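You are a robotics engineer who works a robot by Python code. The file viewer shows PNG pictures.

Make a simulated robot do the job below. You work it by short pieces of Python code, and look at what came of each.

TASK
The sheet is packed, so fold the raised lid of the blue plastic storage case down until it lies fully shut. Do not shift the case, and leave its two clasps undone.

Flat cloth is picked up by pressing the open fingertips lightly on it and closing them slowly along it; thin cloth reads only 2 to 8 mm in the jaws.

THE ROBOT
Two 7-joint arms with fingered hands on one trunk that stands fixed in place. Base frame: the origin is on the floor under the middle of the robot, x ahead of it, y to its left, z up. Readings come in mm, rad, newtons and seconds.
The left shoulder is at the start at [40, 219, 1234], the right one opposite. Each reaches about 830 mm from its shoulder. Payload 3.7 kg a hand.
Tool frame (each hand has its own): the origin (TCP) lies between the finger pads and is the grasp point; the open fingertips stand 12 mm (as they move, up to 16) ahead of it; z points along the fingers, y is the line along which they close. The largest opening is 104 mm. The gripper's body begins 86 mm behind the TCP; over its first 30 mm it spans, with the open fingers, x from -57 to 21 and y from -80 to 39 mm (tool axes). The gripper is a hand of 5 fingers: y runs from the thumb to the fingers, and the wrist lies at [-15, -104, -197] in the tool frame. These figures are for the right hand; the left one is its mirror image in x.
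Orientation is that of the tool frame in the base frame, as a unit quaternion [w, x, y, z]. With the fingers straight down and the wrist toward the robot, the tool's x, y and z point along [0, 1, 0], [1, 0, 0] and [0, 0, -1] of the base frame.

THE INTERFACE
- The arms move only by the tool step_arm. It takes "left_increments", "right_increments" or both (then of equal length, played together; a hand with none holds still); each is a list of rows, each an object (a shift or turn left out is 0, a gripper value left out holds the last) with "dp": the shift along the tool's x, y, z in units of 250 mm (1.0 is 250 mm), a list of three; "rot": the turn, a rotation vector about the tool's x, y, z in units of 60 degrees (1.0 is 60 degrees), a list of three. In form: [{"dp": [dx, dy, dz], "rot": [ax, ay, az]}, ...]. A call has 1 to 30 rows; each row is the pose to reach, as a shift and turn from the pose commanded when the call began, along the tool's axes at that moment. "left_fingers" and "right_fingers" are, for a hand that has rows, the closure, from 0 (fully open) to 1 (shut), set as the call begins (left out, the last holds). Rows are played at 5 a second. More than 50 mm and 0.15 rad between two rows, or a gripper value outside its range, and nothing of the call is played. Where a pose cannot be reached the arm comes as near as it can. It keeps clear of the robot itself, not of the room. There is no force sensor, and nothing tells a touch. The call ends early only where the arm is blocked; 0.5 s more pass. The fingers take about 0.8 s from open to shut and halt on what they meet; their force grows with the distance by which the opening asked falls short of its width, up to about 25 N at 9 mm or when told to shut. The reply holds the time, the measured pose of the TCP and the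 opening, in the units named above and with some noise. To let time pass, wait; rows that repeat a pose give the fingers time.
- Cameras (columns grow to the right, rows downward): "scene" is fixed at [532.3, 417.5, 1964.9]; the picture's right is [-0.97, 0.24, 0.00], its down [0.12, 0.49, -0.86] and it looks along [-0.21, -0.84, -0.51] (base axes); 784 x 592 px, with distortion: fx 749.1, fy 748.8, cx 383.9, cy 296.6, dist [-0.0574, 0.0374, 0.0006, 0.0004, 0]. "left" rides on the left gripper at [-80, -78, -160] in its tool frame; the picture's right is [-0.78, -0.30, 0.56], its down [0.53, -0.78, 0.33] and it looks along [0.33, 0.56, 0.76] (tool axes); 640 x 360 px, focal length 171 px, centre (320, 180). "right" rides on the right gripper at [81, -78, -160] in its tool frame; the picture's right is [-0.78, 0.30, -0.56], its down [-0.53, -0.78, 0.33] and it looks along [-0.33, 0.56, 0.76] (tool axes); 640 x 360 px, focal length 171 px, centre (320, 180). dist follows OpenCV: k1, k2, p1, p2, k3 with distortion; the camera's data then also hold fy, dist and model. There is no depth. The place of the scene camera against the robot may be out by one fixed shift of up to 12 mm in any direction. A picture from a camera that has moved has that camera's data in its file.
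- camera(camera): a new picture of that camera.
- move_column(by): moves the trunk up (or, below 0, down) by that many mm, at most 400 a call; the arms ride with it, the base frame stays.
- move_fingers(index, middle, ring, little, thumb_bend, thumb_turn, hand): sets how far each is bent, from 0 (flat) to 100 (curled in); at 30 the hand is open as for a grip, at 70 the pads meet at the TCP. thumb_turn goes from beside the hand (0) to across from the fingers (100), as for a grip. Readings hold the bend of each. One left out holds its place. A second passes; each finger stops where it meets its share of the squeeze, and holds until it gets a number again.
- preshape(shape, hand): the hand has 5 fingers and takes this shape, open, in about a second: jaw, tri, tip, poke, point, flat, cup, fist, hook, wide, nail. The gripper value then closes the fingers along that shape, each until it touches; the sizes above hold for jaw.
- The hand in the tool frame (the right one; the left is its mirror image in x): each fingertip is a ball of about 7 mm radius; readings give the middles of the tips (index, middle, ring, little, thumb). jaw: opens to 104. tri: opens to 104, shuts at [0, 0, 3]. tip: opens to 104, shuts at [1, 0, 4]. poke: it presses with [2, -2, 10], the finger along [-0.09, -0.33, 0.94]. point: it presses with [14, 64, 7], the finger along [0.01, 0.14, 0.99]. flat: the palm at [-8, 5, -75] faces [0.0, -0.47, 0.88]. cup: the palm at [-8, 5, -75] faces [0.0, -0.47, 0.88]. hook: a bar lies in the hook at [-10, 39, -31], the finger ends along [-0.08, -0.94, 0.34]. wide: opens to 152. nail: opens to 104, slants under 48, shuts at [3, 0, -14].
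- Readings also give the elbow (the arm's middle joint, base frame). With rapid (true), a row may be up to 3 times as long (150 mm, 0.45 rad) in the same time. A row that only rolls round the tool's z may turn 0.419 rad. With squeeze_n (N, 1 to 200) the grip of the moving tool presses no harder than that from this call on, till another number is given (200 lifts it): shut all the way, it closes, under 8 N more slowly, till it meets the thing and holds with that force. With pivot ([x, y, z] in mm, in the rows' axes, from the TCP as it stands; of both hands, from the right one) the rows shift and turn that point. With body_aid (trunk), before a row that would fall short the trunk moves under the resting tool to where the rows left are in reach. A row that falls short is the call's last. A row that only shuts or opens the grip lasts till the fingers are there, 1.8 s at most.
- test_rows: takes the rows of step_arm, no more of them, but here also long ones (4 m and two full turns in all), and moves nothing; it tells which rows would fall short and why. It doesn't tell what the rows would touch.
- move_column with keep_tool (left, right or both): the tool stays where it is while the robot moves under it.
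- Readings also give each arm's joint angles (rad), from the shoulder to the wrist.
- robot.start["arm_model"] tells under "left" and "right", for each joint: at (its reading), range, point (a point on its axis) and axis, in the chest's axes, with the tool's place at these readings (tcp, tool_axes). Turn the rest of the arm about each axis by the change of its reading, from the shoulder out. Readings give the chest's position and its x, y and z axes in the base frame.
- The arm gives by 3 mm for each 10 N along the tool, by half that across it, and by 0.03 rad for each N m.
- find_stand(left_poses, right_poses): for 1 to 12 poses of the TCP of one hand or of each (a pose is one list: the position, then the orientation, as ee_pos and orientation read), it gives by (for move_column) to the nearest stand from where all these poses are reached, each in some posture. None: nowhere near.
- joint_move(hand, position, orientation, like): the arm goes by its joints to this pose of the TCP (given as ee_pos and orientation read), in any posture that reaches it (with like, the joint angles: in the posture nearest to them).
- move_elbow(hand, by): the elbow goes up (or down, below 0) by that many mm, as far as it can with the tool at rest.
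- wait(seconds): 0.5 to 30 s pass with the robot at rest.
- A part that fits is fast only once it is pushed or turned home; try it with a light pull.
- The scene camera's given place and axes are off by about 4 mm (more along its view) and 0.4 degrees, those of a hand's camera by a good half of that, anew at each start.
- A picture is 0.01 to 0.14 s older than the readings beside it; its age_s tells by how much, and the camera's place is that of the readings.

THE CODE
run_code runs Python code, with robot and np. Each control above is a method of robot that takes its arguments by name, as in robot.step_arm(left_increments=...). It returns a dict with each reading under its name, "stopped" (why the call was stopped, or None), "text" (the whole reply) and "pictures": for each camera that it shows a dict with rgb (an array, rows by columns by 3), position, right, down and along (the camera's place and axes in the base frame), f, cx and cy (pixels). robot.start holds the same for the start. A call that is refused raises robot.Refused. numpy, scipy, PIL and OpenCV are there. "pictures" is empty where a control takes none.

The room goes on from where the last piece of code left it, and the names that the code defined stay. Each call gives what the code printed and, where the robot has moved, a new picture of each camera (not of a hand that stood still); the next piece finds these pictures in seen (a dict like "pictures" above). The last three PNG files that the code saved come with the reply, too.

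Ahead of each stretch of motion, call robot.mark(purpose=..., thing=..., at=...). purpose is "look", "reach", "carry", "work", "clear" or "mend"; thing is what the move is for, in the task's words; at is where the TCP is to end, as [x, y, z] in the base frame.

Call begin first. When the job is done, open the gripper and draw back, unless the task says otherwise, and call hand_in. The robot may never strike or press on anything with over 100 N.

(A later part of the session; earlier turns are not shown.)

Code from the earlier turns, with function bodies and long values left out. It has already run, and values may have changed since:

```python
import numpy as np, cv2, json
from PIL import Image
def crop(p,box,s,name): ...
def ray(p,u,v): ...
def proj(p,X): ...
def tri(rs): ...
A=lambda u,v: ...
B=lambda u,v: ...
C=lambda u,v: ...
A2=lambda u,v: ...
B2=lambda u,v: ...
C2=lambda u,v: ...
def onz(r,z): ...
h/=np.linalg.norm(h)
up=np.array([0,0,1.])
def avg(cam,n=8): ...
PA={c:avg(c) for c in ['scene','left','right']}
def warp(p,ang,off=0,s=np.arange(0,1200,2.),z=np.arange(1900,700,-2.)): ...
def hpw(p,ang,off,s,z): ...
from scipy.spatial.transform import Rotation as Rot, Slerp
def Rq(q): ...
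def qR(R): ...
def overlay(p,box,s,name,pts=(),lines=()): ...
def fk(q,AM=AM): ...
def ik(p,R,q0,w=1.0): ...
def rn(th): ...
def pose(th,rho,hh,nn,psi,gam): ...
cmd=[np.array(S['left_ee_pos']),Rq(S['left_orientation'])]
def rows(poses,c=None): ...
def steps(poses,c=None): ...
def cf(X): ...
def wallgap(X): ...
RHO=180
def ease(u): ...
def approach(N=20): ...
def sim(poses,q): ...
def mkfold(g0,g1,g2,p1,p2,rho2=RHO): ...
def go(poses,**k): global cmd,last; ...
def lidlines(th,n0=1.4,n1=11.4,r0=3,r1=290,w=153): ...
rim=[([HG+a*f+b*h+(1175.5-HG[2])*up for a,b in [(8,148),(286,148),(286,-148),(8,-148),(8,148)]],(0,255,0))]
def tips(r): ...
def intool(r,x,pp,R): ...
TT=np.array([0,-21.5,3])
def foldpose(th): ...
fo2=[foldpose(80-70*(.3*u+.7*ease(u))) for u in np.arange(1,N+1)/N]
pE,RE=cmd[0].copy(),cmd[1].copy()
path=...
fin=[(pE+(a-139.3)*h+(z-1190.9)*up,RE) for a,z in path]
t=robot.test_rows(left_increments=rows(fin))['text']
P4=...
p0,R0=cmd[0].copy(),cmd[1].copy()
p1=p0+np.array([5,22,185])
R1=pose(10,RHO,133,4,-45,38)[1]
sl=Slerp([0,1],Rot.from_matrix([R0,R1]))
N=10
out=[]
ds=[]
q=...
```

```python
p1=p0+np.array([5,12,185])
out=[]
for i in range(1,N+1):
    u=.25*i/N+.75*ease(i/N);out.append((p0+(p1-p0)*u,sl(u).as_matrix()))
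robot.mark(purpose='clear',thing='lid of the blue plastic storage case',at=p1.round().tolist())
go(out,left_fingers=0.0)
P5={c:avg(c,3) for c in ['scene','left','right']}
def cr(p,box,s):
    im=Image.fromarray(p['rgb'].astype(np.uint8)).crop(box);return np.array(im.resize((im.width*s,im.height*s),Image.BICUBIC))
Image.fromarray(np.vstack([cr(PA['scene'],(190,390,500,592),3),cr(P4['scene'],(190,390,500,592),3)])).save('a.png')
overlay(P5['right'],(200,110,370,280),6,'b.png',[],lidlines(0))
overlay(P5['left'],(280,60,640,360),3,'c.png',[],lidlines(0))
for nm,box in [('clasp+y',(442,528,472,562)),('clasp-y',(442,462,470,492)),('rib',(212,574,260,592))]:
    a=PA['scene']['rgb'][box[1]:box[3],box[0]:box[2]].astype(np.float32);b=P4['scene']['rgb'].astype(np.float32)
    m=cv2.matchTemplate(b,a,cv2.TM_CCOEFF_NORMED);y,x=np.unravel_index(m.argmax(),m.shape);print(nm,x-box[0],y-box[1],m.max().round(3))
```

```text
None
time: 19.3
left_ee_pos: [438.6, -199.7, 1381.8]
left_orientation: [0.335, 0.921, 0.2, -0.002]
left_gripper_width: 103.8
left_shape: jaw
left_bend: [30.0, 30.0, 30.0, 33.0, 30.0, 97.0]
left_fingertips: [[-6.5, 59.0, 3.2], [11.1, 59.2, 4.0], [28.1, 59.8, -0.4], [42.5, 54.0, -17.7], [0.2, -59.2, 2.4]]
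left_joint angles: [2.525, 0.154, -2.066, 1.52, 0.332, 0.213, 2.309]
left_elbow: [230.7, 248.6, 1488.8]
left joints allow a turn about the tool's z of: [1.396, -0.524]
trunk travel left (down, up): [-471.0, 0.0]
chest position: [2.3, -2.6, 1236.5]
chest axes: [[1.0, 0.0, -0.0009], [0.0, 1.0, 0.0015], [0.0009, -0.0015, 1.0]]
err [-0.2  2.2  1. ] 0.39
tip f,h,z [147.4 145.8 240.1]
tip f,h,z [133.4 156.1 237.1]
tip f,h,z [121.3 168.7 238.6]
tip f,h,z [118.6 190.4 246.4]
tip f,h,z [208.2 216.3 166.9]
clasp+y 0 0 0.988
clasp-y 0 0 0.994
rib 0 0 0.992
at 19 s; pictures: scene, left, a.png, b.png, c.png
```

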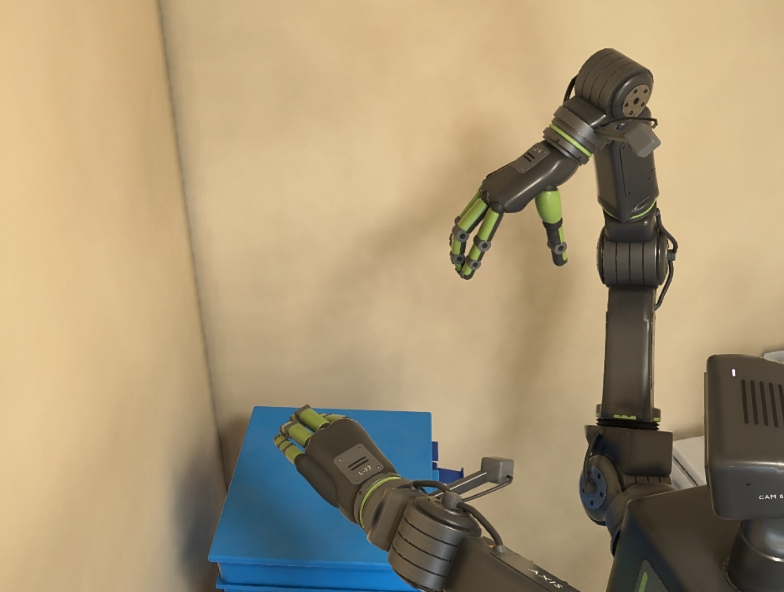

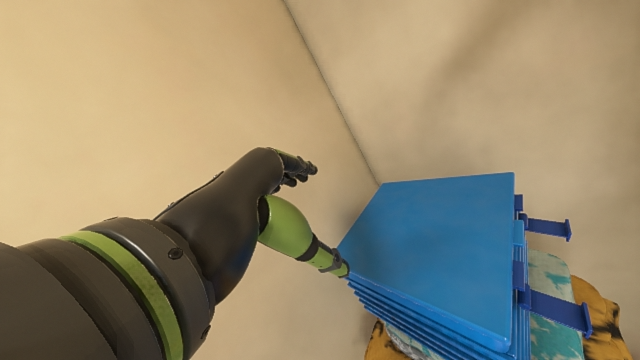

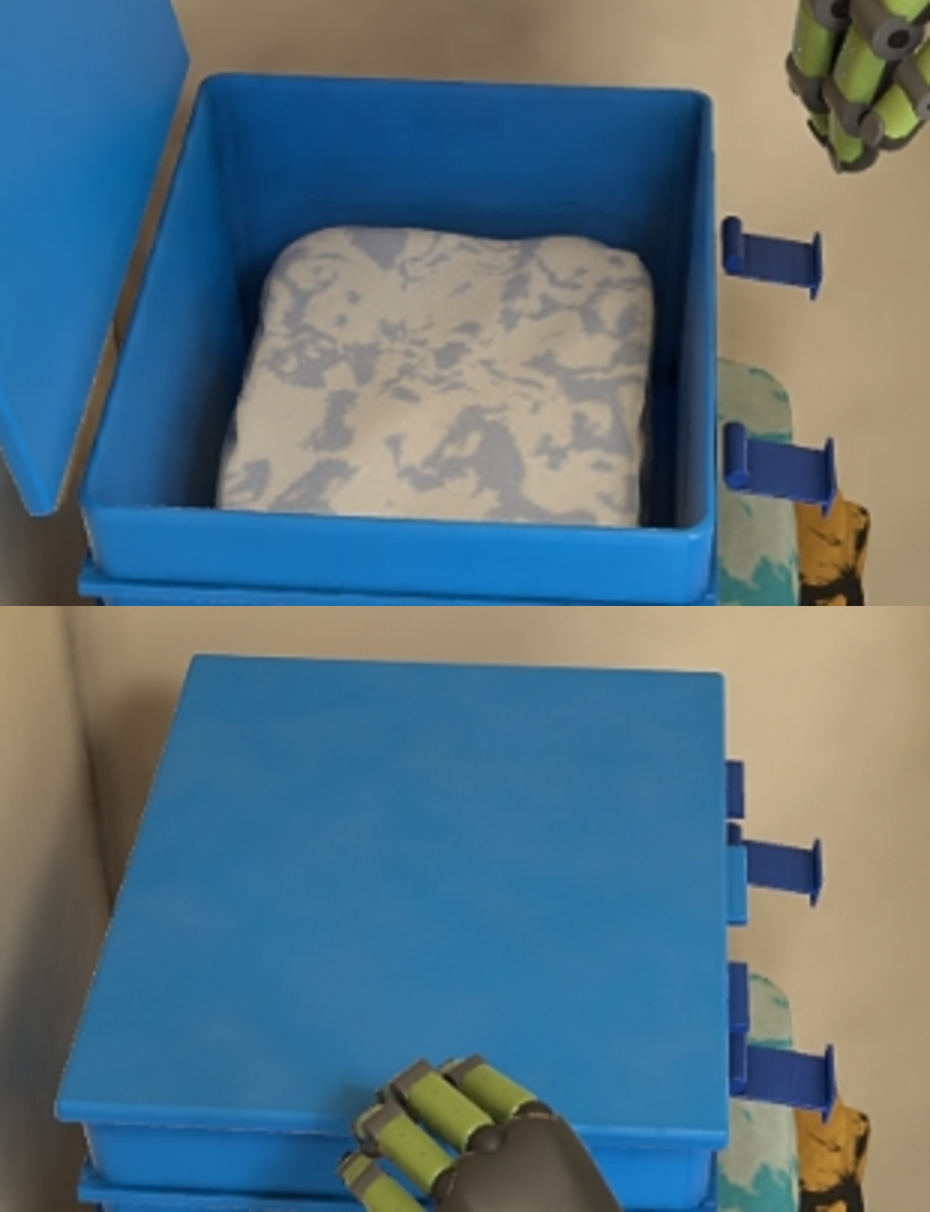

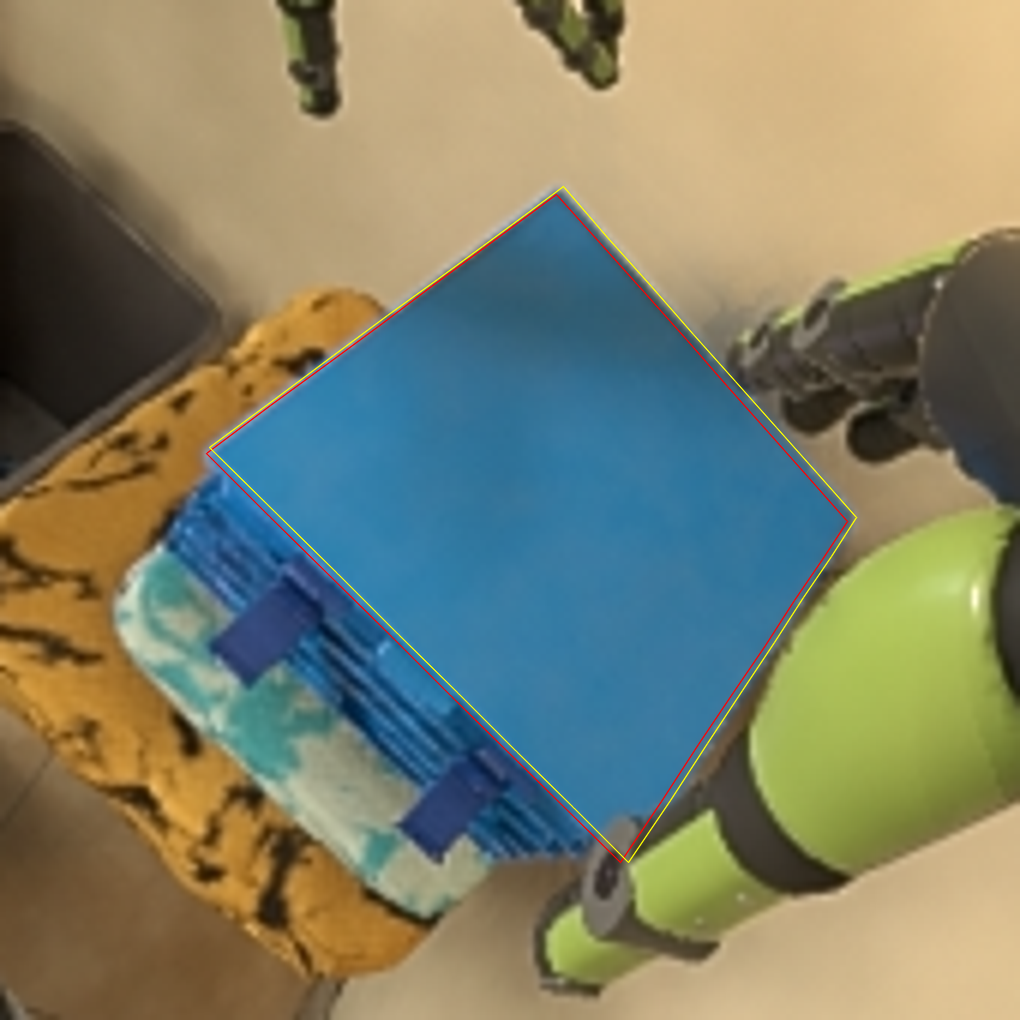

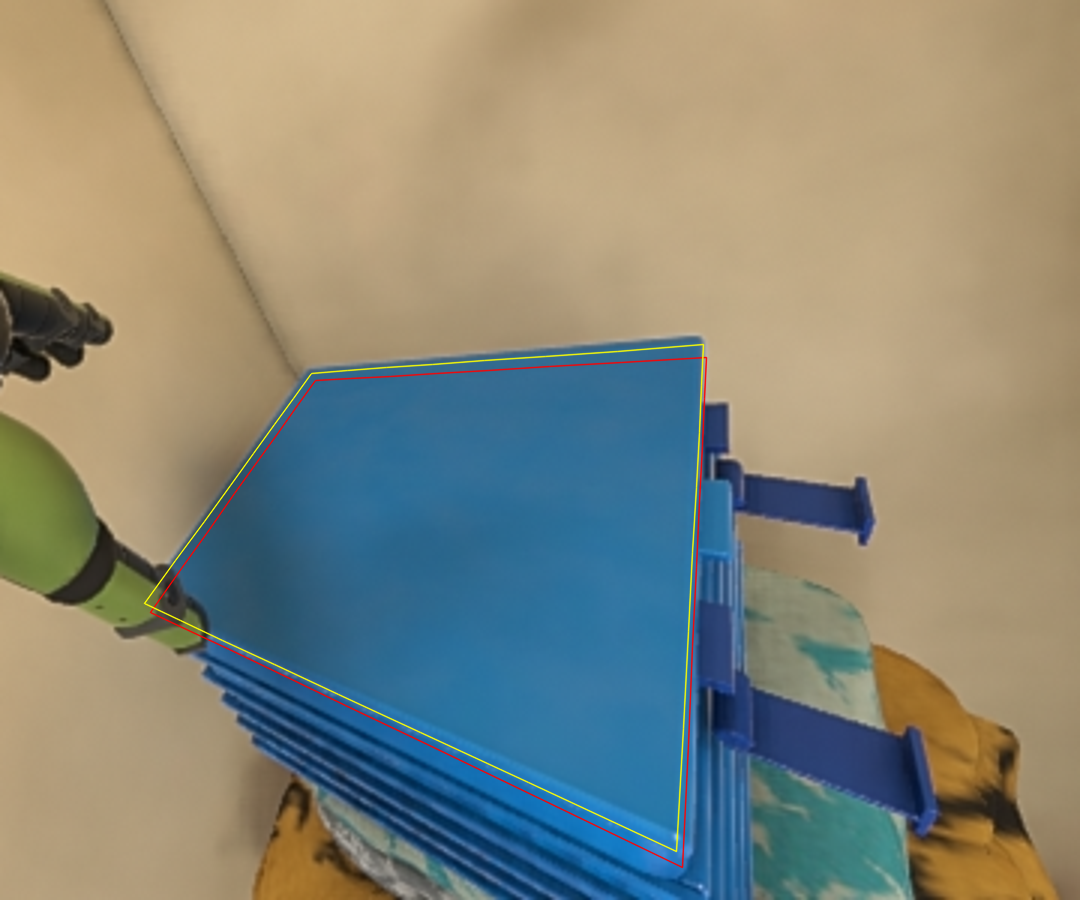

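Request:
hand_in()

```text
Handed in.
```

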